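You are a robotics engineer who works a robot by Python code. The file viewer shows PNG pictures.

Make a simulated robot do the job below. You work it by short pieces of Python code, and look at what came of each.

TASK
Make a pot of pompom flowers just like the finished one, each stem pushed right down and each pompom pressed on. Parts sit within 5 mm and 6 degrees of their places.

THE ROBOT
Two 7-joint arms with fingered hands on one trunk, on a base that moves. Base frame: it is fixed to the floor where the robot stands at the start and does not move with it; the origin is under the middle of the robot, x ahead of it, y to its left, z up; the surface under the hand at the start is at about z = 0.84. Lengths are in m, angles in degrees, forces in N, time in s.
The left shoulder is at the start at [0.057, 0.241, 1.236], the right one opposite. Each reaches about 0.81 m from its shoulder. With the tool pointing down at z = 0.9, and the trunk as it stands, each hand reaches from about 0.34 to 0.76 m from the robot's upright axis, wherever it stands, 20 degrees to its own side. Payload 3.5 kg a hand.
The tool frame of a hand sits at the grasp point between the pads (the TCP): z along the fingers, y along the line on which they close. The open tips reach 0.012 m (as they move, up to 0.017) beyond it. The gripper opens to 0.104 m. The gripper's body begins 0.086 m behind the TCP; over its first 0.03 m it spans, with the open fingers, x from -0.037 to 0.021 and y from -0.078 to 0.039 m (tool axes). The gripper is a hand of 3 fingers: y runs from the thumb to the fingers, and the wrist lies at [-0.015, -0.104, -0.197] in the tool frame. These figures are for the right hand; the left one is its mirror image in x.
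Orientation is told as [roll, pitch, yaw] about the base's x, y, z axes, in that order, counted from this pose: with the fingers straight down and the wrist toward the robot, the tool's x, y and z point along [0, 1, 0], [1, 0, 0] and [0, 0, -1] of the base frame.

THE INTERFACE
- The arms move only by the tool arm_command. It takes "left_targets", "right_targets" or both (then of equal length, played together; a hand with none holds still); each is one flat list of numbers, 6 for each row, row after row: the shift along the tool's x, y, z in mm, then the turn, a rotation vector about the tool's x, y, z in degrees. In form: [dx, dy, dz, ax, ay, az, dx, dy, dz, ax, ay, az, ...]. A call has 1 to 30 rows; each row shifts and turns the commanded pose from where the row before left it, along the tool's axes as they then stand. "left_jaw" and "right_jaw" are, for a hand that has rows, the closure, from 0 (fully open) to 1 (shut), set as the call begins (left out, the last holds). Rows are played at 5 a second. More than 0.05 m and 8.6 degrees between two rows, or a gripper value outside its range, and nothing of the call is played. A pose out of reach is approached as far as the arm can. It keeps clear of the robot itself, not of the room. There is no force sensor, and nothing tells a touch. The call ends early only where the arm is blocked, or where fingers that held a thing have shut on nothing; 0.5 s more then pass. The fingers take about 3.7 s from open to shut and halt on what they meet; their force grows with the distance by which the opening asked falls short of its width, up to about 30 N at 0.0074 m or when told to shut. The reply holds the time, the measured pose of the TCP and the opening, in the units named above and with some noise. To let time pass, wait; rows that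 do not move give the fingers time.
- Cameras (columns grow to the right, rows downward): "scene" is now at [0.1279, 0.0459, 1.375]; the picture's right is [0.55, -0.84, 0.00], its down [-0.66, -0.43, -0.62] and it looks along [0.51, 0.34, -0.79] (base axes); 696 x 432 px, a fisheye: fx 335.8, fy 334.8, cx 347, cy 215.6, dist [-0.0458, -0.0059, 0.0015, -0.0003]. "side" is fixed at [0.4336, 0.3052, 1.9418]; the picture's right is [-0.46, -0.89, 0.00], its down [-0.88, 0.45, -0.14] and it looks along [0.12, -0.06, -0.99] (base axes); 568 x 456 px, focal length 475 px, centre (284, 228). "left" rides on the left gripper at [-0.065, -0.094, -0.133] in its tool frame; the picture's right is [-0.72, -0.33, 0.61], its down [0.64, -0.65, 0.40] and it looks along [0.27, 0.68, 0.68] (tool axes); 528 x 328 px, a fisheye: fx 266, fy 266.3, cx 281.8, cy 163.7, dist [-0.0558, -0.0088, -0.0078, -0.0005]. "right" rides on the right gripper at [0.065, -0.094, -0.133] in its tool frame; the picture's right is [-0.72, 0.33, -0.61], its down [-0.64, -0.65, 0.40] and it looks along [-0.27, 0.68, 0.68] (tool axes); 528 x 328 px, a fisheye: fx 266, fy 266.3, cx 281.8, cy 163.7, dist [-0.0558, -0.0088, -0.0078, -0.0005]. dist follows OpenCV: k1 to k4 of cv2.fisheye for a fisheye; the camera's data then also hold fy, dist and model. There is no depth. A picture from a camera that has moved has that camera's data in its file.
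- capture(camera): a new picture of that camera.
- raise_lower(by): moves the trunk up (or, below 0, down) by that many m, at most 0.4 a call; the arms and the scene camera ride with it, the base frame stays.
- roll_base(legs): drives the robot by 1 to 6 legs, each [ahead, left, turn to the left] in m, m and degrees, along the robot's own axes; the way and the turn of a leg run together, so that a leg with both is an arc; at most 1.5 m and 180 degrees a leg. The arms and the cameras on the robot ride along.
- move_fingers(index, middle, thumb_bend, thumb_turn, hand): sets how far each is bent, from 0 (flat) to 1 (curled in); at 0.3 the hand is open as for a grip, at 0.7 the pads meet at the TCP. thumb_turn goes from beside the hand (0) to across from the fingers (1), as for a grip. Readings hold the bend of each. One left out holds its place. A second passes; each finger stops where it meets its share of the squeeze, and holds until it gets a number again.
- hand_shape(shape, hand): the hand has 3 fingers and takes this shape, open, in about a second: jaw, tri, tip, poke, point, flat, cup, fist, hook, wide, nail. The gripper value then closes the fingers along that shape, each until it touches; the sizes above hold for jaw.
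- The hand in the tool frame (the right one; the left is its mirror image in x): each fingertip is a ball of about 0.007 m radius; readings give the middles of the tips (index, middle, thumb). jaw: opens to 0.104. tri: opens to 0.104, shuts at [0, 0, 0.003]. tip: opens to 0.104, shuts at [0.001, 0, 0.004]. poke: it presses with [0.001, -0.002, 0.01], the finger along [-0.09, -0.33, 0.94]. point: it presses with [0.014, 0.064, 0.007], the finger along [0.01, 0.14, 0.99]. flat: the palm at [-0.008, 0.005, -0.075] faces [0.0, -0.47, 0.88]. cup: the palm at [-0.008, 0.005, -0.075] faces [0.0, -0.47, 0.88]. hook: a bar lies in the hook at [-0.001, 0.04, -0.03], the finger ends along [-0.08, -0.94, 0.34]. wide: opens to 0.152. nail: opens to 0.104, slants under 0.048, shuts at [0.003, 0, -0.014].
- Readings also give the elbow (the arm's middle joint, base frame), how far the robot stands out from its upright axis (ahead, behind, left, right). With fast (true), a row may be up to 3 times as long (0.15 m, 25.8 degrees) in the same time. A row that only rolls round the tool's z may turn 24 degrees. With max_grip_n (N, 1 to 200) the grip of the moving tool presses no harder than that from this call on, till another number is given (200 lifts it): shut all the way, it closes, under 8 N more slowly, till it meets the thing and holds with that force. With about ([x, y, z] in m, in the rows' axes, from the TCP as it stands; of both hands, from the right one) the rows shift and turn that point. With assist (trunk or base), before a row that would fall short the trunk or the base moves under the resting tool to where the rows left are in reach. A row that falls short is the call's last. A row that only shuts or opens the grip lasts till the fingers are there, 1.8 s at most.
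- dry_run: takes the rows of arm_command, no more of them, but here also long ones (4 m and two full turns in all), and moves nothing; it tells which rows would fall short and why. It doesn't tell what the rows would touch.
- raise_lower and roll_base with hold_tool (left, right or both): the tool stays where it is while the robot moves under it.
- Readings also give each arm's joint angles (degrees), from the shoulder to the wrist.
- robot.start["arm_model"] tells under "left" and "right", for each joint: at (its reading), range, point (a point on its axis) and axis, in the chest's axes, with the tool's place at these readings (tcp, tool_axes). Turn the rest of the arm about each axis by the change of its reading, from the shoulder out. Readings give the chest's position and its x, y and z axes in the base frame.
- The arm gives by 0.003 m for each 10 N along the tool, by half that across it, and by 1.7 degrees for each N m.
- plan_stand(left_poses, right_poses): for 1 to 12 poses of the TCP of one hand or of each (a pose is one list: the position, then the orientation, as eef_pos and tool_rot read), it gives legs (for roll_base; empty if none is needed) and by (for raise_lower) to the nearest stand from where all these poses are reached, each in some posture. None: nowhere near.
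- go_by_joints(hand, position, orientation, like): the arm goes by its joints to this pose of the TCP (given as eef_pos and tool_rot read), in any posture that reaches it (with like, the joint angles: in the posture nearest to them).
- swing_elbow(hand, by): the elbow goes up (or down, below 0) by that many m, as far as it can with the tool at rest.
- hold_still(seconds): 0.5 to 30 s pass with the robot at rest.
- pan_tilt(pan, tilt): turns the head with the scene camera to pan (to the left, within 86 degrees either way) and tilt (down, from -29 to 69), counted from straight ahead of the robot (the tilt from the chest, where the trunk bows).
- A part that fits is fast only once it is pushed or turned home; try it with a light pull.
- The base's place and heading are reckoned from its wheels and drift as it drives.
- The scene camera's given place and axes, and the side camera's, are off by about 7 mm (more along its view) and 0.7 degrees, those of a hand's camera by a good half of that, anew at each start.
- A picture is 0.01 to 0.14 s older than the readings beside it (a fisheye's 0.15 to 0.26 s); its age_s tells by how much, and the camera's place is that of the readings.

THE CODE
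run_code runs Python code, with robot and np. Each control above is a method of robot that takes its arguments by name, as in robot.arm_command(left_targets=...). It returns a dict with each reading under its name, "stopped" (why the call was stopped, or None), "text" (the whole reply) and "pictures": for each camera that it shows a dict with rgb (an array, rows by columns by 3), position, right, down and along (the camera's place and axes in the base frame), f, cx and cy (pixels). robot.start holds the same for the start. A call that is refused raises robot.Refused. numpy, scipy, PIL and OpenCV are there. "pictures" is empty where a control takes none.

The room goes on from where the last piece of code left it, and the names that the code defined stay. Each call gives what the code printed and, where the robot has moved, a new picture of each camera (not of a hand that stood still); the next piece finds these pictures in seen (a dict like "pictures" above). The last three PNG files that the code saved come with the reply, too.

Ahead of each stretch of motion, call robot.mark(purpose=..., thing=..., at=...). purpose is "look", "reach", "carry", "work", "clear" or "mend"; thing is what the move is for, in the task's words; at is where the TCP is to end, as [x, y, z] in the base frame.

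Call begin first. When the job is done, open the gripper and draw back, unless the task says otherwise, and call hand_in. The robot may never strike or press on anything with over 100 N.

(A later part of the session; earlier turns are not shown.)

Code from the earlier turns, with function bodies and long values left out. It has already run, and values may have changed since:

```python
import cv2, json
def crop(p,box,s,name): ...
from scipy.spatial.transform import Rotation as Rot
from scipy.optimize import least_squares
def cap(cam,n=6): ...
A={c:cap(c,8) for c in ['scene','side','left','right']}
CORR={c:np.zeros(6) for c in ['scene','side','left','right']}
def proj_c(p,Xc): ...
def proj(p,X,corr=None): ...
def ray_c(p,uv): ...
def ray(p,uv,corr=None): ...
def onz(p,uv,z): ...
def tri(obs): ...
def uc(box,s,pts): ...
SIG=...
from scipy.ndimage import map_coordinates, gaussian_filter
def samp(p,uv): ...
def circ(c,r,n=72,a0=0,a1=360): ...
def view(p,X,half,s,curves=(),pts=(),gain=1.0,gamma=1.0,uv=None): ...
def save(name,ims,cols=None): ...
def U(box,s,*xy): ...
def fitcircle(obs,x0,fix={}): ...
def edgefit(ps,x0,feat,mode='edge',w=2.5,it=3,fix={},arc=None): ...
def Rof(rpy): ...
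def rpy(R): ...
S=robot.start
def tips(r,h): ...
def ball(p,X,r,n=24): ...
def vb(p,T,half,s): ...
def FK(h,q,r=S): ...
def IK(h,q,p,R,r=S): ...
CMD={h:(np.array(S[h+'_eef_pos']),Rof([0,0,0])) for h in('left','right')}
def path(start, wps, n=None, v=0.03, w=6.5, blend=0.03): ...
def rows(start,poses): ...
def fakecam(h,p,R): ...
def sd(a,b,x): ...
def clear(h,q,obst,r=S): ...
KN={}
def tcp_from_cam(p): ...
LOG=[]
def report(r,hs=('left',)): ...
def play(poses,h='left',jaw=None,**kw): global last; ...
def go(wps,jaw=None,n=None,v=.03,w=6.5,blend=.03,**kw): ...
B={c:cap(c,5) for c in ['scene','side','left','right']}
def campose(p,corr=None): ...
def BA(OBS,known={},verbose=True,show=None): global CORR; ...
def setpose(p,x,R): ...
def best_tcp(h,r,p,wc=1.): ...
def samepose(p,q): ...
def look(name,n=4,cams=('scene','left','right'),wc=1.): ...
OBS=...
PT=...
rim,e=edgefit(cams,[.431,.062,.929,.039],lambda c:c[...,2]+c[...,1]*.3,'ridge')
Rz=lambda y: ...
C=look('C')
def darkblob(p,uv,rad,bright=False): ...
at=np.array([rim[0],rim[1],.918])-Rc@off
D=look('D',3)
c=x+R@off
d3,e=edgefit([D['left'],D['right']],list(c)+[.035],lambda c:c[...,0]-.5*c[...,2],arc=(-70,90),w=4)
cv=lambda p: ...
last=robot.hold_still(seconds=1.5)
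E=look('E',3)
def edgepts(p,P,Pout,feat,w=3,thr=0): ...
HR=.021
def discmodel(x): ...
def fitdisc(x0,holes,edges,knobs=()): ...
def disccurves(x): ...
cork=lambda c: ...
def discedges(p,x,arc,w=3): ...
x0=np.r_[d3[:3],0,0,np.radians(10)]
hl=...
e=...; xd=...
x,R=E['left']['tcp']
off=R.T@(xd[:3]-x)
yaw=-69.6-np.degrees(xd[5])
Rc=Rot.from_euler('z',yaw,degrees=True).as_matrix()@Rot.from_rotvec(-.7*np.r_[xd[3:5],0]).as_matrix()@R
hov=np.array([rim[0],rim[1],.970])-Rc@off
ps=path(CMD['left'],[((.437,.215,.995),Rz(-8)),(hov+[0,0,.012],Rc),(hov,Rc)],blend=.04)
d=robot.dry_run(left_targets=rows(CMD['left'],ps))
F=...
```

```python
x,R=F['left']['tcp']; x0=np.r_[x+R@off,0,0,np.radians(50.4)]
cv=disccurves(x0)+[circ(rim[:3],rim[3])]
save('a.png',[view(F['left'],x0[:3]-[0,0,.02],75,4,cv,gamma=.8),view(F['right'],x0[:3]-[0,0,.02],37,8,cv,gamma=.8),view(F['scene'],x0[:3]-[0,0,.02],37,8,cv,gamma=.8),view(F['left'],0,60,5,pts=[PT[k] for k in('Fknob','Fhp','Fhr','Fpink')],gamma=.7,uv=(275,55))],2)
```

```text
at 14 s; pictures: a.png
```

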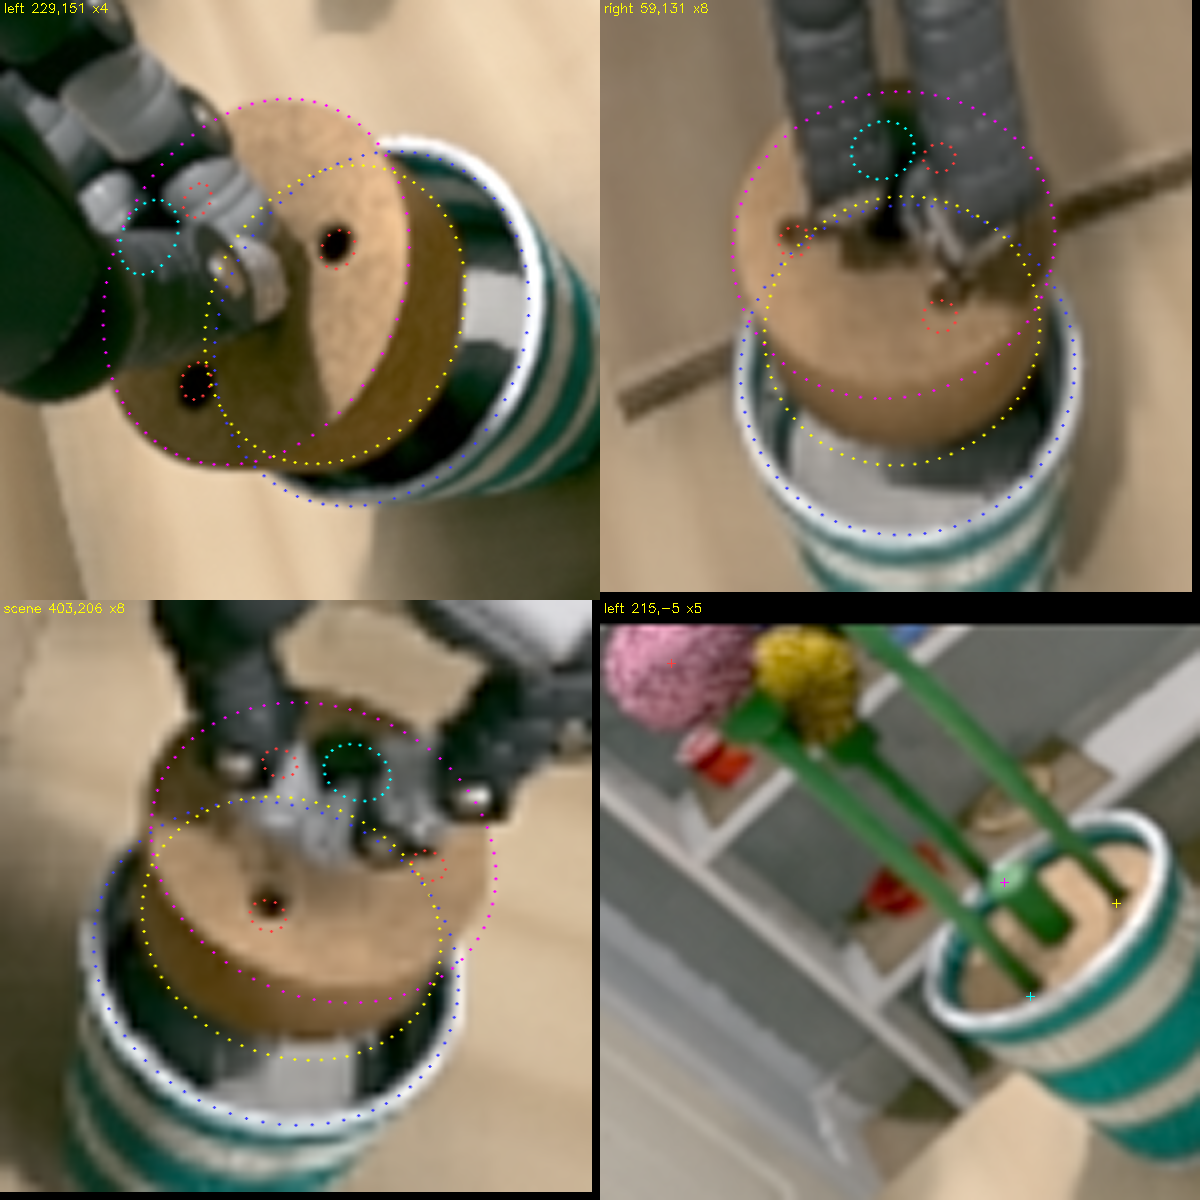

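```python
def rimpts(p,x,w=3.5):
    # centre line of the white rim: middle between its two edges, where both are found
    P=circ(x[:3],x[3],60); u=proj(p,P); ut=proj(p,circ(x[:3],x[3],60,.5,360.5))-u
    n=np.c_[ut[:,1],-ut[:,0]]; n/=np.linalg.norm(n,axis=1)[:,None]
    pw=.004*p['f']/np.linalg.norm(campose(p)[0]-x[:3]); w=pw*1.3+1.5
    t=np.linspace(-w,w,81); c=samp(p,u[:,None]+t[None,:,None]*n[:,None]); v=c.min(-1); out=[]
    top=np.percentile(v.max(1),75)
    for i in range(len(u)):
        k=gaussian_filter(v[i],6).argmax(); pk=v[i,k]
        if pk<.8*top or k<8 or k>72: continue
        l,r_=v[i,:k].min(),v[i,k:].min()
        if l>.72*pk or r_>.72*pk: continue
        a=np.where(v[i,:k]<(pk+l)/2)[0][-1]; b=k+np.where(v[i,k:]<(pk+r_)/2)[0][0]
        if abs((t[b]-t[a])-pw)>max(1.1,.35*pw): continue
        q=u[i]+n[i]*(t[a]+t[b])/2
        if 2<q[0]<p['rgb'].shape[1]-3 and 2<q[1]<p['rgb'].shape[0]-3: out.append(q)
    return np.array(out)
CIRC={'rim':np.array(rim)}
COBS=[(p,'rim',rimpts(p,rim),.7) for p in [A['scene'],A['side'],A['left'],A['right'],B['left'],B['right'],C['left'],E['left'],F['left']]]
print([len(o[2]) for o in COBS])
def BA(OBS,known={},verbose=True,show=None):
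    global CORR,CIRC
    from collections import Counter
    cnt=Counter(o[1] for o in OBS); names=[k for k in cnt if cnt[k]>=2 and k not in known]
    X0=[tri([(o[0],o[2]) for o in OBS if o[1]==k]) for k in names]
    use=[o for o in OBS if o[1] in names or o[1] in known]
    for o in use+COBS:
        i=o[0].get('id')
        if i and i not in CORR: CORR[i]=np.zeros(6); SIG[i]=[.0005]*3+[np.radians(.07)]*3
    cams=list(CORR); nc=6*len(cams); G={}; cn=list(CIRC); n2=nc+4*len(cn)
    for o in use: G.setdefault(id(o[0]),[]).append(o)
    RC=[ray_c(o[0],o[2]) for o in COBS]
    def un(x):
        pts=dict(zip(names,x[n2:].reshape(-1,3))); pts.update(known)
        return {c:x[6*i:6*i+6] for i,c in enumerate(cams)},pts,dict(zip(cn,x[nc:n2].reshape(-1,4)))
    def cres(o,rc,co,y):
        c,R=campose(o[0],co); d=rc@R.T; P=c+d*((y[2]-c[2])/d[:,2])[:,None]; e=P-y[:3]; rr=np.linalg.norm(e,axis=1); e=e/rr[:,None]
        n=np.cross(d,np.c_[-e[:,1],e[:,0],e[:,2]]); n/=np.linalg.norm(n,axis=1)[:,None]
        return (rr-y[3])*np.abs((n*e).sum(1))*o[0]['f']/np.linalg.norm(P-c,axis=1)
    def f(x):
        co,pts,ci=un(x)
        return np.concatenate([((proj(g[0][0],np.array([pts[o[1]] for o in g]),co)-np.array([o[2] for o in g]))/np.array([o[3] for o in g])[:,None]).ravel() for g in G.values()]+[co[c]/SIG[c] for c in cams]+[cres(o,rc,co,ci[o[1]])/o[3] for o,rc in zip(COBS,RC)])
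    s=least_squares(f,np.concatenate([CORR[c] for c in cams]+[CIRC[k] for k in cn]+X0),loss='soft_l1',f_scale=2,x_scale=1e-3)
    CORR,pts,CIRC=un(s.x)
    if verbose:
        for c in cams: print(c,(CORR[c][:3]*1000).round(1),np.degrees(CORR[c][3:]).round(2))
        for k in (show or pts): print(k,pts[k],[ (p.get('id',p['cam']),round(float(np.linalg.norm(proj(p,pts[k])-uv)),2)) for p,kk,uv,s_ in use if kk==k])
        print(CIRC,[(o[0].get('id',o[0]['cam']),round(float(np.sqrt(np.mean(cres(o,rc,CORR,CIRC[o[1]])**2))),2)) for o,rc in zip(COBS,RC)])
    return pts
OBS+=[(F['left'],'Fh',darkblob(F['left'],U((229,151),4,336,246)[0],5.5),.3),(F['right'],'Fh',U((59,131),8,194,235)[0],.4),(F['scene'],'Fh',darkblob(F['scene'],U((403,206),8,271,301)[0],2.5),.3)]
OBS+=[(F['left'],k,u,.6) for k,u in zip(['Fknob','Fhp','Fhr','Fpink','Fyel'],U((215,-5),5,409,277,432,388,521,297,76,58,208,80))]
OBS+=[(B['left'],'Bl'+k,u,1.5) for k,u in zip('im',U((220,146),5,303,180,219,252))]
OBS+=[(B['right'],'Bl'+k,u,.6) for k,u in zip('it',U((65,69),10,378,313,153,326))]
PT=BA(OBS,KN,show=['knob','St','Lt','Mt','red','yel','pink','Fh','Fknob','Fhp','Fhr','Fred','Fpink','Fyel','Bli','Blm','Blt']); rim=CIRC['rim']
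x0=np.r_[x+R@off,0,0,np.radians(50.4)]
hl=[(o[0],1,o[2]) for o in OBS if o[1]=='Fh']+[(F['left'],0,darkblob(F['left'],U((229,151),4,196,386)[0],5)),(F['right'],2,U((59,131),8,348,292)[0])]
xd,e=fitdisc(x0,hl,[])
xd,e=fitdisc(xd,hl,[discedges(F['left'],xd,(10,130)),discedges(F['right'],xd,(-110,50),2),discedges(F['scene'],xd,(-70,70),2)]); print(xd[:3],np.degrees(xd[3:]),e,R.T@(xd[:3]-x))
cv=disccurves(xd)+[circ(rim[:3],rim[3])]
save('a.png',[view(F['left'],x0[:3]-[0,0,.02],75,4,cv+[COBS[-1][2]],gamma=.8),view(F['right'],x0[:3]-[0,0,.02],37,8,cv,gamma=.8),view(F['scene'],x0[:3]-[0,0,.02],37,8,cv,gamma=.8)],2)
```

```text
[29, 35, 18, 35, 36, 44, 22, 31, 19]
scene [  0.4   6.2 -21.4] [-0.64  0.48  0.17]
side [-5.6 -2.7 -6. ] [-0.03 -0.19  0.11]
left [ 3.3  2.2 -1.3] [-0.06  0.2  -0.09]
right [-1.9  1.7 -9.3] [-0.48  0.14  0.42]
Aleft [-0.1 -0.2 -0.2] [ 0.04  0.01 -0.01]
Aright [-0.2  0.2 -0.1] [-0.01 -0.02 -0.01]
Bleft [-0.   0.3 -0. ] [-0.01  0.02 -0.  ]
Bright [ 0.1 -0.1  0. ] [-0.01  0.02  0.02]
Fleft [-0.3  0.5  0. ] [-0.05  0.    0.01]
Cleft [ 0.3 -0.3 -0.1] [ 0.01  0.01 -0.  ]
Eleft [ 0.2 -0.2  0.3] [ 0.01 -0.03  0.01]
knob [0.4374 0.2314 0.9029] [('scene', 0.09), ('side', 0.19), ('Aleft', 0.39), ('Aright', 0.24), ('Bleft', 0.16), ('Bright', 0.4)]
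St [0.4824 0.3627 0.962 ] [('scene', 0.26), ('side', 0.28), ('Aleft', 0.26), ('Aright', 0.36), ('Bleft', 0.24)]
Lt [0.4691 0.4315 1.0309] [('scene', 0.24), ('side', 0.39), ('Aleft', 0.31), ('Aright', 0.56), ('Bright', 0.05)]
Mt [0.4552 0.5003 0.9958] [('scene', 0.14), ('side', 0.07), ('Aright', 0.16), ('Bright', 0.02)]
red [0.3428 0.4778 0.8743] [('scene', 0.2), ('Aleft', 0.17), ('Aright', 0.05), ('Bright', 0.14)]
yel [0.3565 0.4086 0.8759] [('scene', 0.32), ('side', 0.03), ('Aleft', 0.15), ('Aright', 0.1), ('Bright', 0.11)]
pink [0.3701 0.34   0.8756] [('scene', 0.46), ('side', 0.18), ('Aleft', 0.27), ('Aright', 0.21), ('Bright', 0.07)]
Fh [0.4095 0.0648 0.972 ] [('Fleft', 0.2), ('Bright', 0.3), ('scene', 0.7)]
Fknob [ 0.3914 -0.178   0.944 ] [('scene', 0.14), ('side', 0.09), ('Aright', 0.2), ('Fleft', 0.17)]
Fhp [ 0.4054 -0.1623  0.9193] [('scene', 0.16), ('side', 0.04), ('Aright', 0.29), ('Fleft', 0.38)]
Fhr [ 0.3712 -0.1753  0.9192] [('scene', 0.08), ('side', 0.1), ('Aright', 0.03), ('Fleft', 0.12)]
Fred [ 0.3705 -0.174   1.0933] [('scene', 0.18), ('side', 0.17), ('Aright', 0.17)]
Fpink [ 0.4054 -0.1616  1.057 ] [('scene', 0.35), ('side', 0.27), ('Aright', 0.17), ('Fleft', 0.18)]
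Fyel [ 0.3968 -0.2008  1.0189] [('side', 0.82), ('Fleft', 0.85)]
Bli [0.4638 0.2245 0.9419] [('Bleft', 0.71), ('Bright', 0.48)]
Blm [0.4638 0.2415 0.942 ] [('Bleft', 0.75)]
Blt [0.4119 0.2305 0.943 ] [('Bright', 0.51)]
{'rim': array([0.4294, 0.0604, 0.9285, 0.0393])} [('scene', 0.16), ('side', 0.12), ('Aleft', 0.17), ('Aright', 0.11), ('Bleft', 0.19), ('Bright', 0.17), ('Cleft', 0.45), ('Eleft', 0.56), ('Fleft', 0.2)]
[0.4306 0.0619 0.9717] [-2.6387 -0.1026 52.9336] 0.8713288804919681 [0.007  0.0032 0.0163]
at 14 s; pictures: a.png
```

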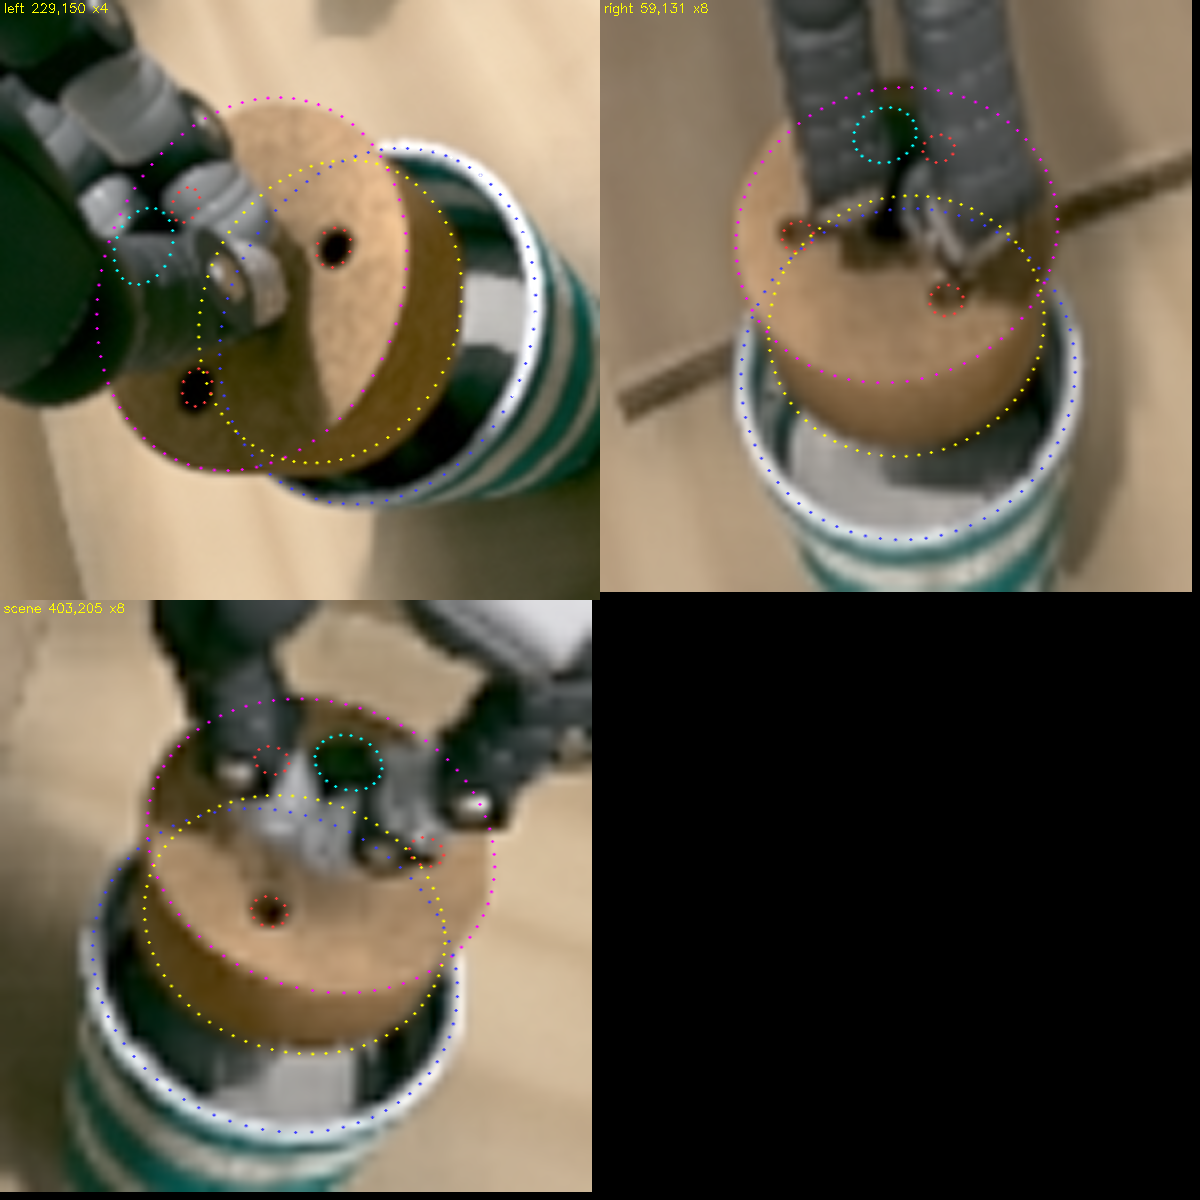

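```python
def shift(p,q,uv,h=14):
    u,v=int(round(uv[0])),int(round(uv[1])); g=lambda a:cv2.GaussianBlur(np.log(a['img'].mean(2)+15).astype(np.float32),(0,0),.7)
    a=g(p)[v-h:v+h,u-h:u+h]; b=g(q); W=np.array([[1,0,u-h],[0,1,v-h]],np.float32)
    try: cc,W=cv2.findTransformECC(a,b,W,cv2.MOTION_TRANSLATION,(3,60,1e-5),None,1)
    except Exception: return np.array([np.nan,np.nan]),0
    return W[:,2]-[u-h,v-h],cc
SP={'scene':[(229,200),(256,210),(286,220),(587,284),(606,297),(530,345),(553,386),(377,290),(360,107),(520,152),(515,220),(118,213),(440,400)],'right':[(122,308),(220,226),(288,178),(192,64),(141,20),(132,74),(153,143),(50,268)]}
for c,ref,Qs in(('scene',A,(B,C,E,F)),('right',B,(C,E,F))):
    for uv in SP[c]: print(c,uv,[(shift(ref[c],Q[c],uv)[0].round(2).tolist(),round(shift(ref[c],Q[c],uv)[1],2)) for Q in Qs])
print(cap('scene',1)['position'],cap('right',1)['position'],B['right']['position'])
```

```text
scene (229, 200) [([0.13, -0.84], 0.93), ([0.1, -0.4], 0.97), ([0.04, -0.49], 0.96), ([0.05, -0.22], 0.99)]
scene (256, 210) [([-0.66, 0.02], 0.88), ([-1.16, 1.41], 0.83), ([-0.62, 0.55], 0.88), ([0.07, 0.78], 0.92)]
scene (286, 220) [([-0.29, 1.07], 0.79), ([0.3, -0.81], 0.66), ([0.23, 1.67], 0.75), ([0.85, 1.34], 0.8)]
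scene (587, 284) [([-0.04, -0.05], 0.95), ([-0.15, 0.04], 0.97), ([-0.17, 0.06], 0.97), ([-0.44, 0.33], 0.97)]
scene (606, 297) [([0.23, 0.0], 0.94), ([0.01, 0.01], 0.95), ([-0.01, 0.13], 0.94), ([-0.29, 0.25], 0.96)]
scene (530, 345) [([0.18, 0.07], 0.99), ([0.09, 0.01], 0.99), ([0.09, 0.04], 0.99), ([0.04, 0.14], 0.99)]
scene (553, 386) [([0.17, 0.09], 1.0), ([0.05, 0.03], 1.0), ([0.07, 0.05], 1.0), ([-0.02, 0.07], 1.0)]
scene (377, 290) [([-0.82, 0.02], 0.82), ([-0.77, 0.03], 0.82), ([-0.89, 0.05], 0.81), ([-0.65, 0.01], 0.9)]
scene (360, 107) [([-0.14, -0.28], 1.0), ([-0.08, -0.11], 1.0), ([-0.1, -0.17], 1.0), ([8.25, -4.34], 0.61)]
scene (520, 152) [([0.54, -0.08], 1.0), ([0.29, -0.08], 1.0), ([0.3, -0.07], 1.0), ([0.13, -0.0], 1.0)]
scene (515, 220) [([6.53, 2.94], 0.75), ([6.32, 2.9], 0.76), ([6.37, 2.84], 0.75), ([6.46, 3.19], 0.75)]
scene (118, 213) [([nan, nan], 0), ([nan, nan], 0), ([nan, nan], 0), ([nan, nan], 0)]
scene (440, 400) [([-0.25, -0.51], 0.89), ([-0.26, -0.46], 0.88), ([-0.26, -0.47], 0.89), ([-0.26, -0.49], 0.89)]
right (122, 308) [([0.35, -0.02], 0.98), ([0.26, 0.06], 0.98), ([0.31, 0.24], 0.98)]
right (220, 226) [([-0.03, -0.05], 1.0), ([-0.03, 0.02], 1.0), ([-0.04, -0.01], 1.0)]
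right (288, 178) [([-0.07, -0.16], 1.0), ([-0.06, -0.17], 1.0), ([-0.04, -0.15], 1.0)]
right (192, 64) [([-0.09, -0.14], 1.0), ([-0.13, -0.24], 1.0), ([-0.08, -0.16], 1.0)]
right (141, 20) [([-0.03, -0.09], 1.0), ([-0.12, -0.14], 1.0), ([-0.08, -0.1], 1.0)]
right (132, 74) [([-0.13, -0.06], 0.96), ([-0.17, -0.12], 0.96), ([-0.12, -0.01], 0.96)]
right (153, 143) [([-0.07, -0.15], 0.99), ([-0.12, -0.2], 0.99), ([-0.13, -0.12], 0.99)]
right (50, 268) [([-0.08, -0.16], 1.0), ([-0.05, -0.05], 1.0), ([-0.14, -0.2], 1.0)]
[0.1278 0.0458 1.3751] [ 0.4219 -0.1838  1.2923] [ 0.4213 -0.1841  1.2929]
at 14 s; pictures: none, as the robot has not moved
```

```python
def moved(pt,newpt,rv=(0,0,0)):
    # commanded pose that takes the held point pt to newpt, turned by rv (degrees, base axes) about it
    Q=Rot.from_rotvec(np.radians(rv)).as_matrix(); p,R=CMD['left']
    return np.asarray(newpt)+Q@(p-np.asarray(pt)),Q@R
w1=moved(xd[:3],[.4296,.0607,.952],(2,0,-2)); w2=moved(xd[:3],[.4296,.0607,.918],(2,0,-2))
robot.mark(purpose='carry',thing='cork disc into the pot',at=[float(a) for a in w2[0]])
go([w1,w2],n=9)
G=look('G')
x0=np.r_[.4296,.0607,.918,0,0,np.radians(50.9)]
cv=disccurves(x0); cv=[cv[0],cv[1],cv[3],circ(rim[:3],rim[3])]
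save('a.png',[view(G['left'],x0[:3],75,4,cv,gamma=.8),view(G['right'],x0[:3],30,10,cv,gamma=.8),view(G['scene'],x0[:3],30,10,cv,gamma=.8)],2)
```

```text
t 15.7 stopped None base [-0.0007, 0.0023, -0.1] chest [0.0381, -0.0006, 1.2375]
left cmd [0.4216 0.0621 0.934 ] [  1.52   0.74 -78.06] | read [0.4221, 0.0626, 0.9594] [1.6, 0.5, -77.9] | fk [0.4228 0.0628 0.9583] [  1.65   0.42 -77.82]
   open 0.0042 bend [0.72, 0.66, 0.69, 1.0] tips [[-0.0057, 0.0008, 0.0012], [0.0094, 0.0121, 0.0043], [-0.0004, -0.008, 0.0005]] q [-66.1, 146.8, 51.7, 113.0, 97.2, -22.0, -7.4] elbow [0.3145, 0.3877, 1.3007]
cam tcp [0.4228 0.0639 0.9595] best [0.4223 0.0629 0.9528] [  1.64   0.53 -77.88]
at 16 s; pictures: scene, left, side, a.png
```

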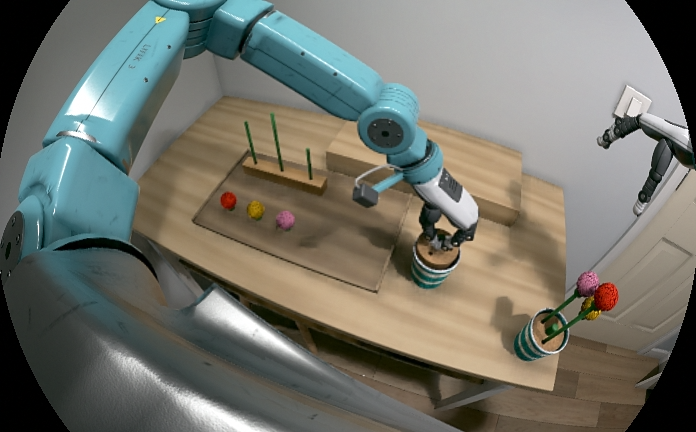

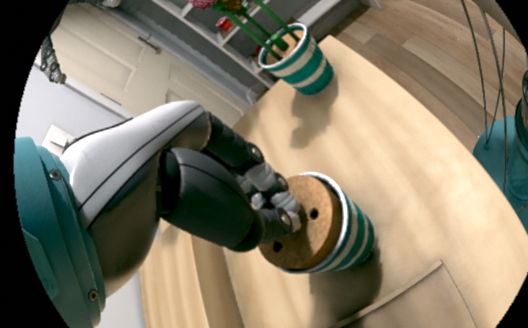

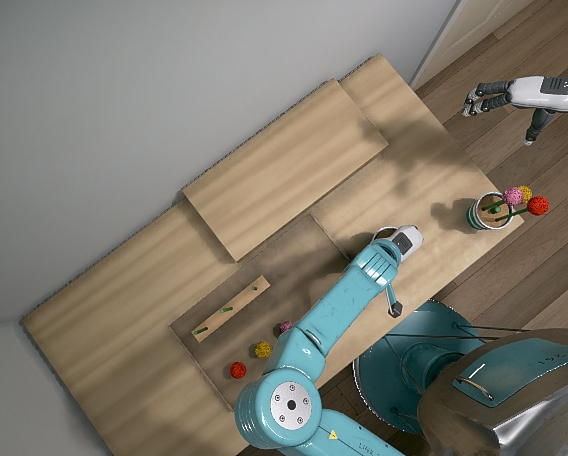

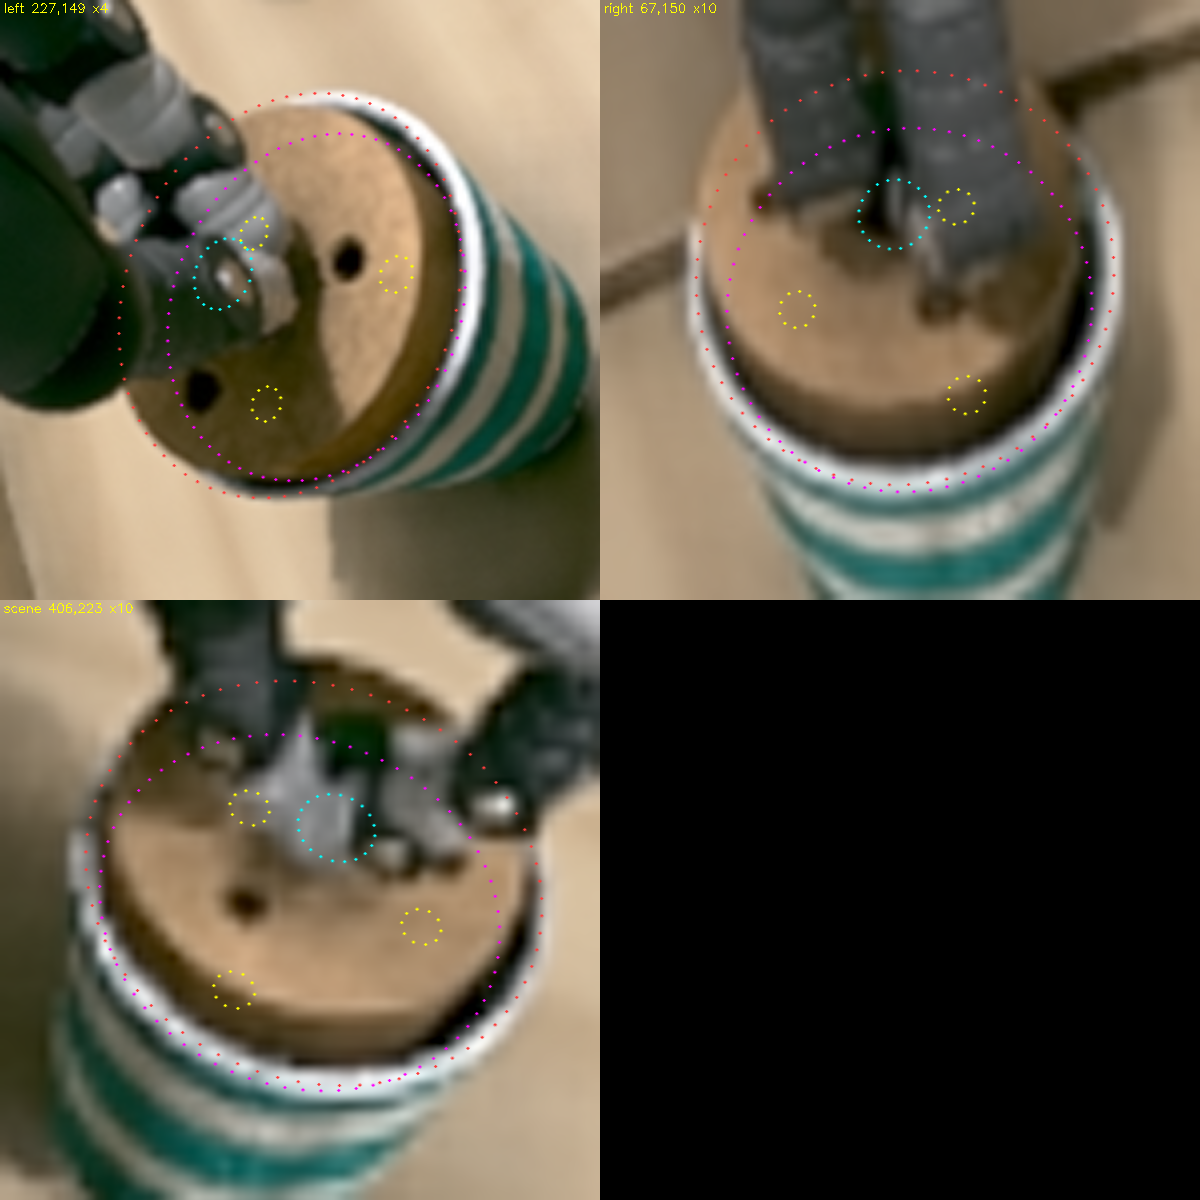

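```python
print(last['text'])
def swivel(h,q,r,steps=60,d=4,sg=1):
    q=np.array(q,float); p,R,_,_=FK(h,q,r); out=[]; pn=None
    for i in range(steps):
        x,Rx,pts,ax=FK(h,q,r); J=np.r_[np.cross(ax,x-pts).T,ax.T]; n=np.linalg.svd(J)[2][-1]
        if pn is None: n*=np.sign(FK(h,q+n,r)[2][3][2]-pts[3][2])*sg
        else: n*=np.sign(n@pn)
        pn=n; q=IK(h,q+d*n,p,R,r); out.append((q.copy(),FK(h,q,r)[2][3]))
    return out
for q,e in swivel('left',last['left_joint angles'],last,60,5,-1)[::3]: print(q.round(),e)
print()
for q,e in swivel('left',last['left_joint angles'],last,12,5,1)[::3]: print(q.round(),e)
```

```text
clock: 15.7
left_eef_pos: [0.4221, 0.0626, 0.9594]
left_tool_rot: [1.6, 0.5, -77.9]
left_opening: 0.0042
left_shape: jaw
left_bend: [0.72, 0.66, 0.69, 1.0]
left_fingertips: [[-0.0057, 0.0008, 0.0012], [0.0094, 0.0121, 0.0043], [-0.0004, -0.008, 0.0005]]
left_joint angles: [-66.1, 146.8, 51.7, 113.0, 97.2, -22.0, -7.4]
left_elbow: [0.3145, 0.3877, 1.3007]
left hand out of reach, approached as far as the arm can: row 6 (row 6: joint 1, 2 at its end (1 is at the shoulder); short by 0.009 m and 0.0 degrees)
right_eef_pos: [0.5296, -0.1494, 1.1599]
right_tool_rot: [12.0, -6.0, 35.8]
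right_opening: 0.1037
right_shape: jaw
right_bend: [0.3, 0.3, 0.3, 0.97]
right_fingertips: [[0.0059, 0.0572, 0.004], [-0.0112, 0.0591, 0.0045], [0.0003, -0.0591, 0.0021]]
right_joint angles: [96.8, 49.6, -71.7, 99.6, -87.1, 64.3, -161.5]
right_elbow: [0.2713, -0.4511, 1.2475]
left joints allow a turn about the tool's z of: [0.0, 0.0]
trunk travel left (down, up): [-0.332, 0.422]
robot x, y, heading: [-0.0007, 0.0023, -0.1]
stands out: [0.604, 0.24, 0.46, 0.525]
chest position: [0.0381, -0.0006, 1.2375]
chest axes: [[0.9947, 0.0, -0.1033], [0.0, 1.0, 0.0001], [0.1033, -0.0001, 0.9947]]
head pan, tilt: [33.3, 52.0]
[-68. 145.  55. 113.  95. -24.  -7.] [0.3143 0.3917 1.2907]
[-75. 142.  64. 113.  90. -32.  -6.] [0.3106 0.4053 1.2611]
[-83. 140.  74. 113.  86. -39.  -6.] [0.3058 0.4142 1.231 ]
[-91. 138.  84. 113.  83. -45.  -7.] [0.3001 0.4189 1.2012]
[-100.  138.   94.  113.   80.  -52.   -9.] [0.2936 0.4194 1.1716]
[-108.  139.  104.  113.   77.  -58.  -10.] [0.2863 0.4159 1.1422]
[-116.  141.  114.  113.   74.  -65.  -12.] [0.278  0.4081 1.1126]
[-123.  144.  123.  113.   71.  -72.  -15.] [0.2688 0.3955 1.0833]
[-130.  149.  132.  113.   67.  -79.  -17.] [0.2586 0.3774 1.0547]
[-136.  154.  141.  113.   62.  -87.  -21.] [0.2476 0.3535 1.0282]
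[-141.  161.  149.  113.   57.  -94.  -25.] [0.2363 0.3242 1.0055]
[-145.  168.  156.  113.   51. -101.  -30.] [0.2253 0.2906 0.988 ]
[-148.  176.  162.  113.   45. -107.  -36.] [0.2152 0.2544 0.9768]
[-150.  183.  168.  113.   38. -113.  -43.] [0.2063 0.2174 0.9722]
[-151.  191.  173.  113.   30. -117.  -50.] [0.199  0.1813 0.9738]
[-152.  198.  178.  113.   21. -121.  -58.] [0.1934 0.1473 0.9807]
[-152.  205.  184.  113.   13. -123.  -67.] [0.1893 0.1159 0.9922]
[-151.  211.  189.  113.    4. -124.  -75.] [0.1867 0.0873 1.0076]
[-149.  218.  195.  113.   -5. -124.  -84.] [0.1855 0.0616 1.0263]
[-147.  224.  201.  113.  -14. -123.  -92.] [0.1855 0.039  1.048 ]

[-64. 148.  49. 113.  99. -20.  -8.] [0.3161 0.3804 1.3092]
[-59. 152.  42. 113. 108. -14. -14.] [0.3175 0.3633 1.3316]
[-57. 155.  38. 113. 118. -10. -22.] [0.3178 0.3503 1.3455]
[-55. 157.  36. 113. 129.  -8. -31.] [0.3178 0.3417 1.3535]
at 16 s; pictures: none, as the robot has not moved
```

```python
robot.mark(purpose='carry',thing='cork disc into the pot',at=[float(a) for a in w2[0]])
last=robot.raise_lower(by=-.05,hold_tool='left'); print(last['text'])
def resync(h='left'):
    p=cap(h,1); CMD[h]=best_tcp(h,last,p,0.); print('sync',h,CMD[h][0],rpy(CMD[h][1]))
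resync('left'); resync('right')
print(robot.dry_run(left_targets=[0,0,0,0,0,0])['text'])
print(robot.dry_run(left_targets=rows(CMD['left'],path(CMD['left'],[(w2[0]-[0,0,.008],w2[1])])))['text'])
```

```text
clock: 17.2
left_eef_pos: [0.4228, 0.0638, 0.9604]
left_tool_rot: [1.6, 0.5, -77.9]
left_opening: 0.0042
left_shape: jaw
left_bend: [0.72, 0.66, 0.69, 1.0]
left_fingertips: [[-0.0057, 0.0008, 0.0012], [0.0094, 0.0121, 0.0043], [-0.0004, -0.008, 0.0005]]
left_joint angles: [-57.8, 143.4, 55.5, 118.3, 100.9, -27.6, -6.1]
left_elbow: [0.3127, 0.4024, 1.2753]
right_eef_pos: [0.5295, -0.1486, 1.1114]
right_tool_rot: [12.0, -6.0, 35.8]
right_opening: 0.1037
right_shape: jaw
right_bend: [0.3, 0.3, 0.3, 0.97]
right_fingertips: [[0.0059, 0.0572, 0.004], [-0.0112, 0.0591, 0.0045], [0.0003, -0.0591, 0.0021]]
right_joint angles: [87.3, 47.6, -55.2, 103.3, -94.1, 73.4, -159.3]
right_elbow: [0.2917, -0.4468, 1.1585]
trunk travel left (down, up): [-0.282, 0.472]
robot x, y, heading: [-0.0007, 0.0023, -0.1]
stands out: [0.604, 0.24, 0.474, 0.524]
chest position: [0.0516, 0.0007, 1.1881]
chest axes: [[0.9899, 0.0, -0.1421], [0.0, 1.0, 0.0], [0.1421, 0.0, 0.9899]]
head pan, tilt: [33.3, 52.0]
sync left [0.4226 0.0644 0.9599] [  1.7084   0.4137 -77.8148]
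sync right [ 0.5299 -0.149   1.1106] [11.9762 -5.9437 35.6804]
every row is in reach
left fingertips at the last pose, as now bent (base frame): [[0.416, 0.062, 0.958], [0.434, 0.054, 0.955], [0.42, 0.072, 0.957]]
every row is in reach
left fingertips at the last pose, as now bent (base frame): [[0.415, 0.059, 0.924], [0.433, 0.052, 0.921], [0.419, 0.07, 0.923]]
at 17 s; pictures: scene, right, side
```

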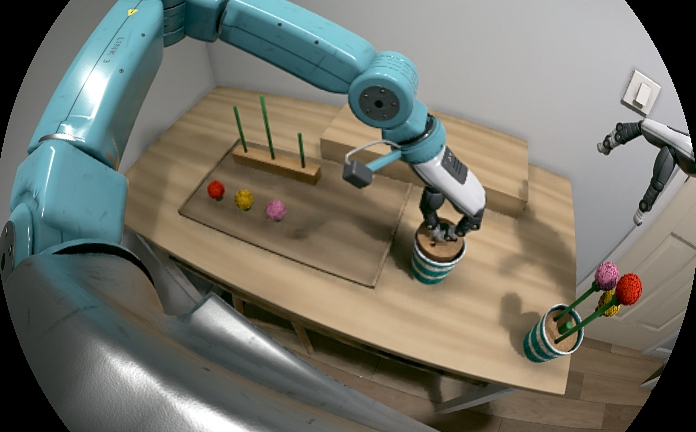

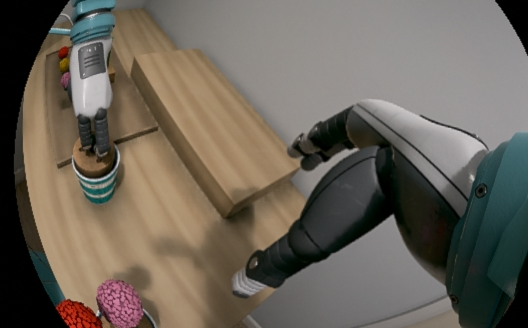

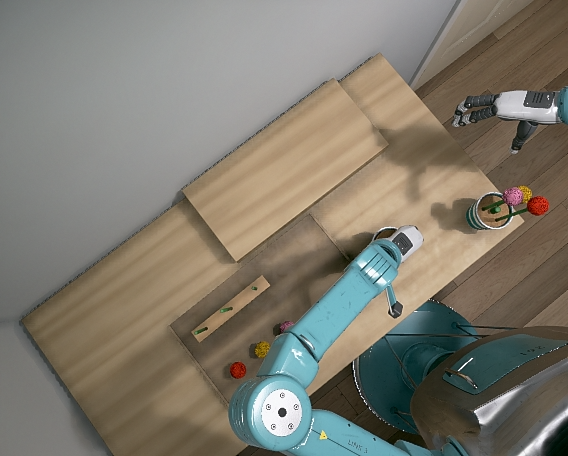

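```python
REF={'scene':cap('scene',5),'right':cap('right',5)}
REF['scene']['id']='Hscene'; setpose(REF['right'],*CMD['right']); REF['right']['id']='Hright'
def look(name,n=4,cams=('scene','left','right'),wc=1.):
    D={c:cap(c,n) for c in cams}
    for c in('scene','right'):
        if c in D: samepose(D[c],REF[c])
    if 'left' in D:
        print('cam tcp',tcp_from_cam(D['left'])[0],end=' ')
        setpose(D['left'],*best_tcp('left',last,D['left'],wc)); D['left']['id']=name+'left'; print('best',D['left']['tcp'][0],rpy(D['left']['tcp'][1]).round(2))
    return D
def play(poses,h='left',jaw=None,check=True,**kw):
    global last
    a={h+'_targets':rows(CMD[h],poses)}
    if check:
        d=robot.dry_run(**a)
        if 'every row is in reach' not in d['text']: raise RuntimeError(d['text'])
    if jaw is not None: a[h+'_jaw']=float(jaw)
    r=robot.arm_command(**a,**kw); CMD[h]=poses[-1]; last=r; LOG.append((CMD[h],r))
    report(r,(h,))
    odd=[l for l in r['text'].split('\n') if l.split(':')[0] not in S and 'joints allow' not in l]
    if odd or r['stopped']: print('!!',odd)
    if r['stopped'] or any('out of reach' in l for l in odd): raise RuntimeError('stopped')
    return r
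H=look('H')
x,R=H['left']['tcp']; x0=np.r_[x+R@[.007,.0032,.0163],0,0,np.radians(48)]
cv=disccurves(x0); cv=[cv[0],cv[1],cv[3],circ(rim[:3],rim[3])]
save('a.png',[view(H['left'],x0[:3],75,4,cv,gamma=.8),view(H['right'],x0[:3],33,9,cv,gamma=.8),view(H['scene'],x0[:3],33,9,cv,gamma=.8)],2)
ks=['Mt','Mb','Lt','Lb','St','Sb','red','yel','pink','r1','r2','r3','r4','b1','Fpink','Fred','Fknob','Fhp','Fhr']
save('b.png',[view(H['scene'],0,75,5,pts=[PT[k] for k in ks],uv=(265,160)),view(H['scene'],0,75,5,pts=[PT[k] for k in ks],uv=(585,315))])
```

```text
cam tcp [0.4223 0.0649 0.9597] best [0.4226 0.0644 0.9599] [  1.71   0.41 -77.81]
at 17 s; pictures: a.png, b.png
```

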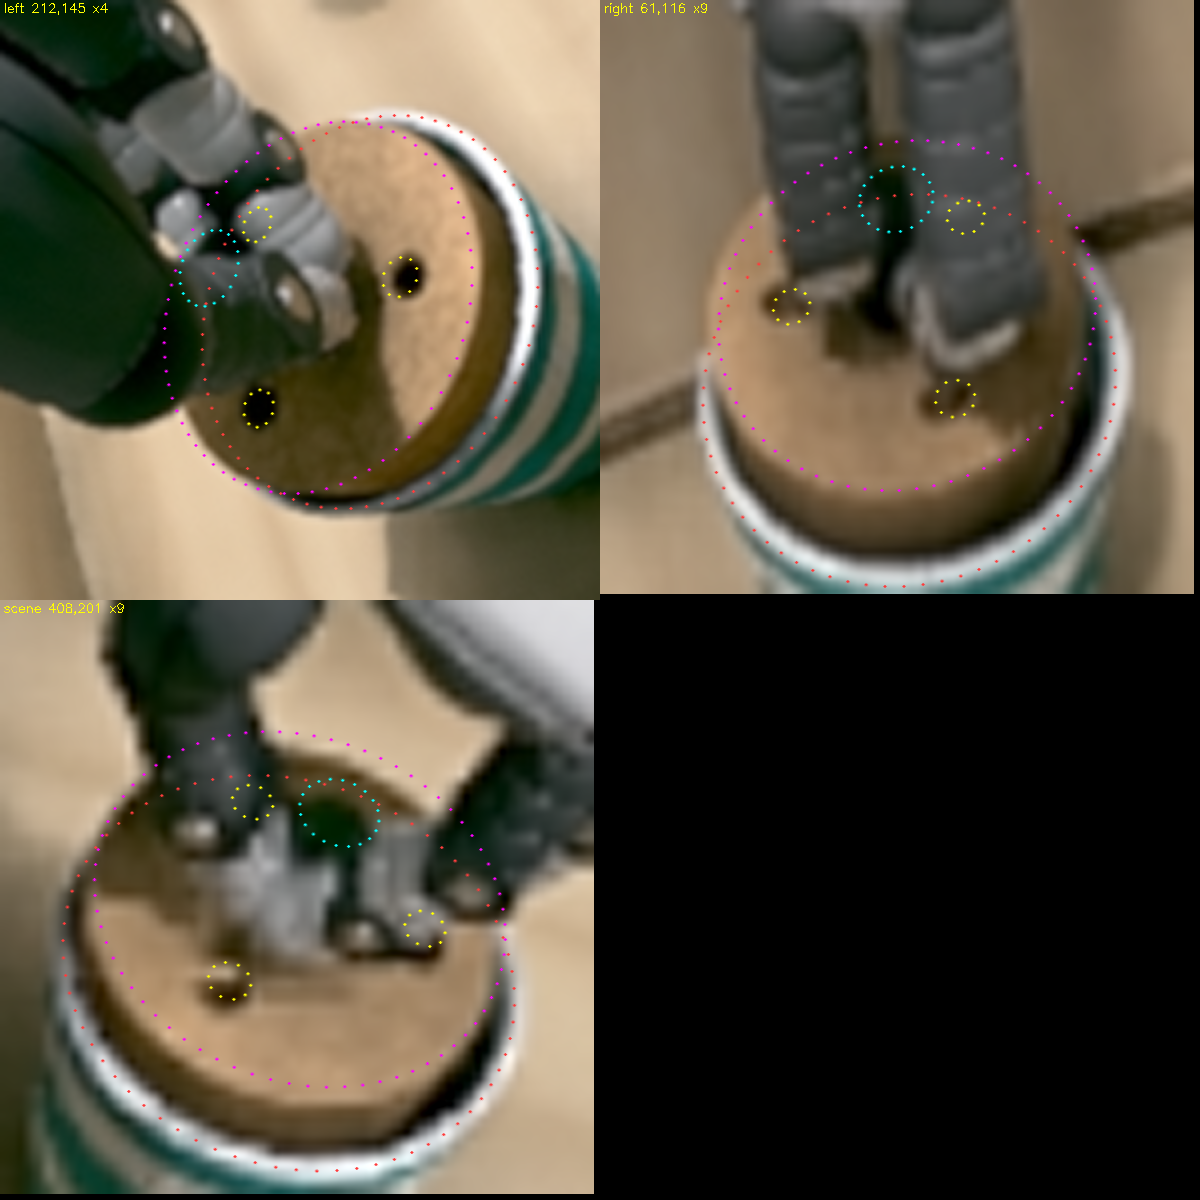

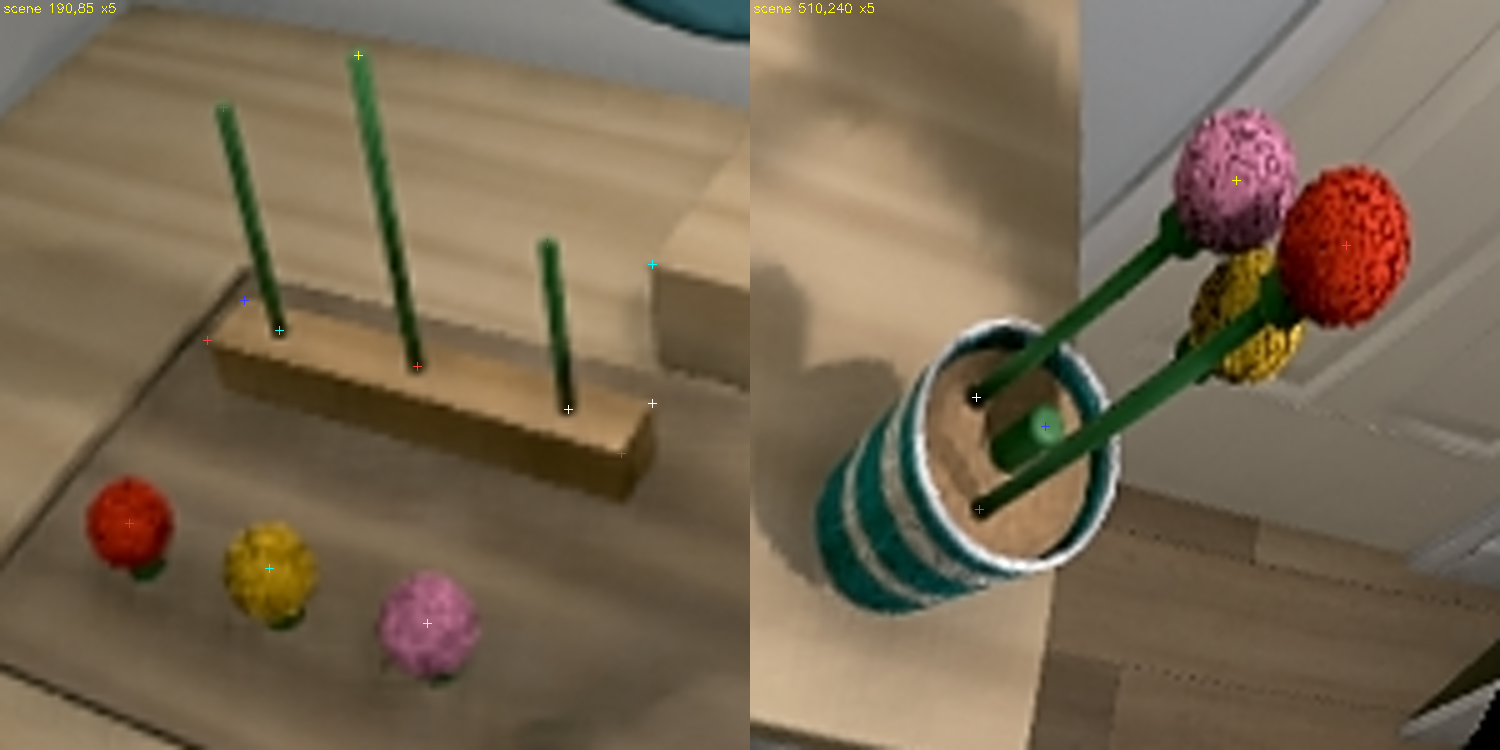

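```python
hl=[(H['left'],1,darkblob(H['left'],U((212,145),4,407,277)[0],5.5)),(H['left'],0,darkblob(H['left'],U((212,145),4,261,407)[0],5)),(H['right'],1,U((61,116),9,181,306)[0]),(H['right'],2,U((61,116),9,341,401)[0]),(H['scene'],1,darkblob(H['scene'],U((408,201),9,222,394)[0],2.7))]
xd,e=fitdisc(x0,hl,[])
xd,e=fitdisc(xd,hl,[discedges(H['left'],xd,(10,110)),discedges(H['right'],xd,(-70,40),2),discedges(H['scene'],xd,(-70,70),2)]); print(xd[:3],np.degrees(xd[3:]),e,R.T@(xd[:3]-x))
cv=disccurves(xd); cv=[cv[0],cv[1],cv[3],circ(rim[:3],rim[3])]
save('b.png',[view(H['left'],x0[:3],60,4,cv,gamma=.8),view(H['right'],x0[:3],30,8,cv,gamma=.8),view(H['scene'],x0[:3],30,8,cv,gamma=.8)],3)
assert np.linalg.norm(xd[:2]-rim[:2])<.004 and np.degrees(np.hypot(*xd[3:5]))<6
rv=(-.8*np.degrees(xd[3]),-.8*np.degrees(xd[4]),np.clip(50.4-np.degrees(xd[5]),-4,4))
w1=moved(xd[:3],[rim[0],rim[1],.934],rv); w2=moved(xd[:3],[rim[0],rim[1],.9175],rv)
robot.mark(purpose='carry',thing='cork disc into the pot',at=[float(a) for a in w2[0]])
go([w1,w2],n=7)
G=look('G2')
x0=np.r_[rim[0],rim[1],.9175,0,0,np.radians(50.4)]
cv=disccurves(x0); cv=[cv[0],cv[1],cv[3],circ(rim[:3],rim[3])]
save('a.png',[view(G['left'],x0[:3],75,4,cv,gamma=.8),view(G['right'],x0[:3],33,9,cv,gamma=.8),view(G['scene'],x0[:3],33,9,cv,gamma=.8)],2)
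```

```text
[0.4286 0.0635 0.9438] [ 4.1406 -2.6543 47.5393] 0.8161995625951938 [0.0053 0.0022 0.0162]
t 19.0 stopped None base [-0.0007, 0.0023, -0.1] chest [0.0511, 0.0008, 1.1882]
left cmd [0.4239 0.0619 0.9337] [ -1.14  -2.3  -74.91] | read [0.4217, 0.0595, 0.9355] [-1.2, -2.3, -75.2] | fk [0.4237 0.0612 0.9352] [ -1.21  -2.27 -75.14]
   open 0.0048 bend [0.72, 0.66, 0.69, 1.0] tips [[-0.0053, 0.0004, 0.0005], [0.0094, 0.0121, 0.0043], [-0.0004, -0.008, 0.0005]] q [-61.9, 143.2, 53.9, 116.7, 99.4, -22.8, -4.9] elbow [0.3144, 0.4014, 1.2564]
cam tcp [0.4225 0.0621 0.9357] best [0.4229 0.0612 0.935 ] [ -1.18  -2.31 -75.11]
at 19 s; pictures: scene, left, side, b.png, a.png
```

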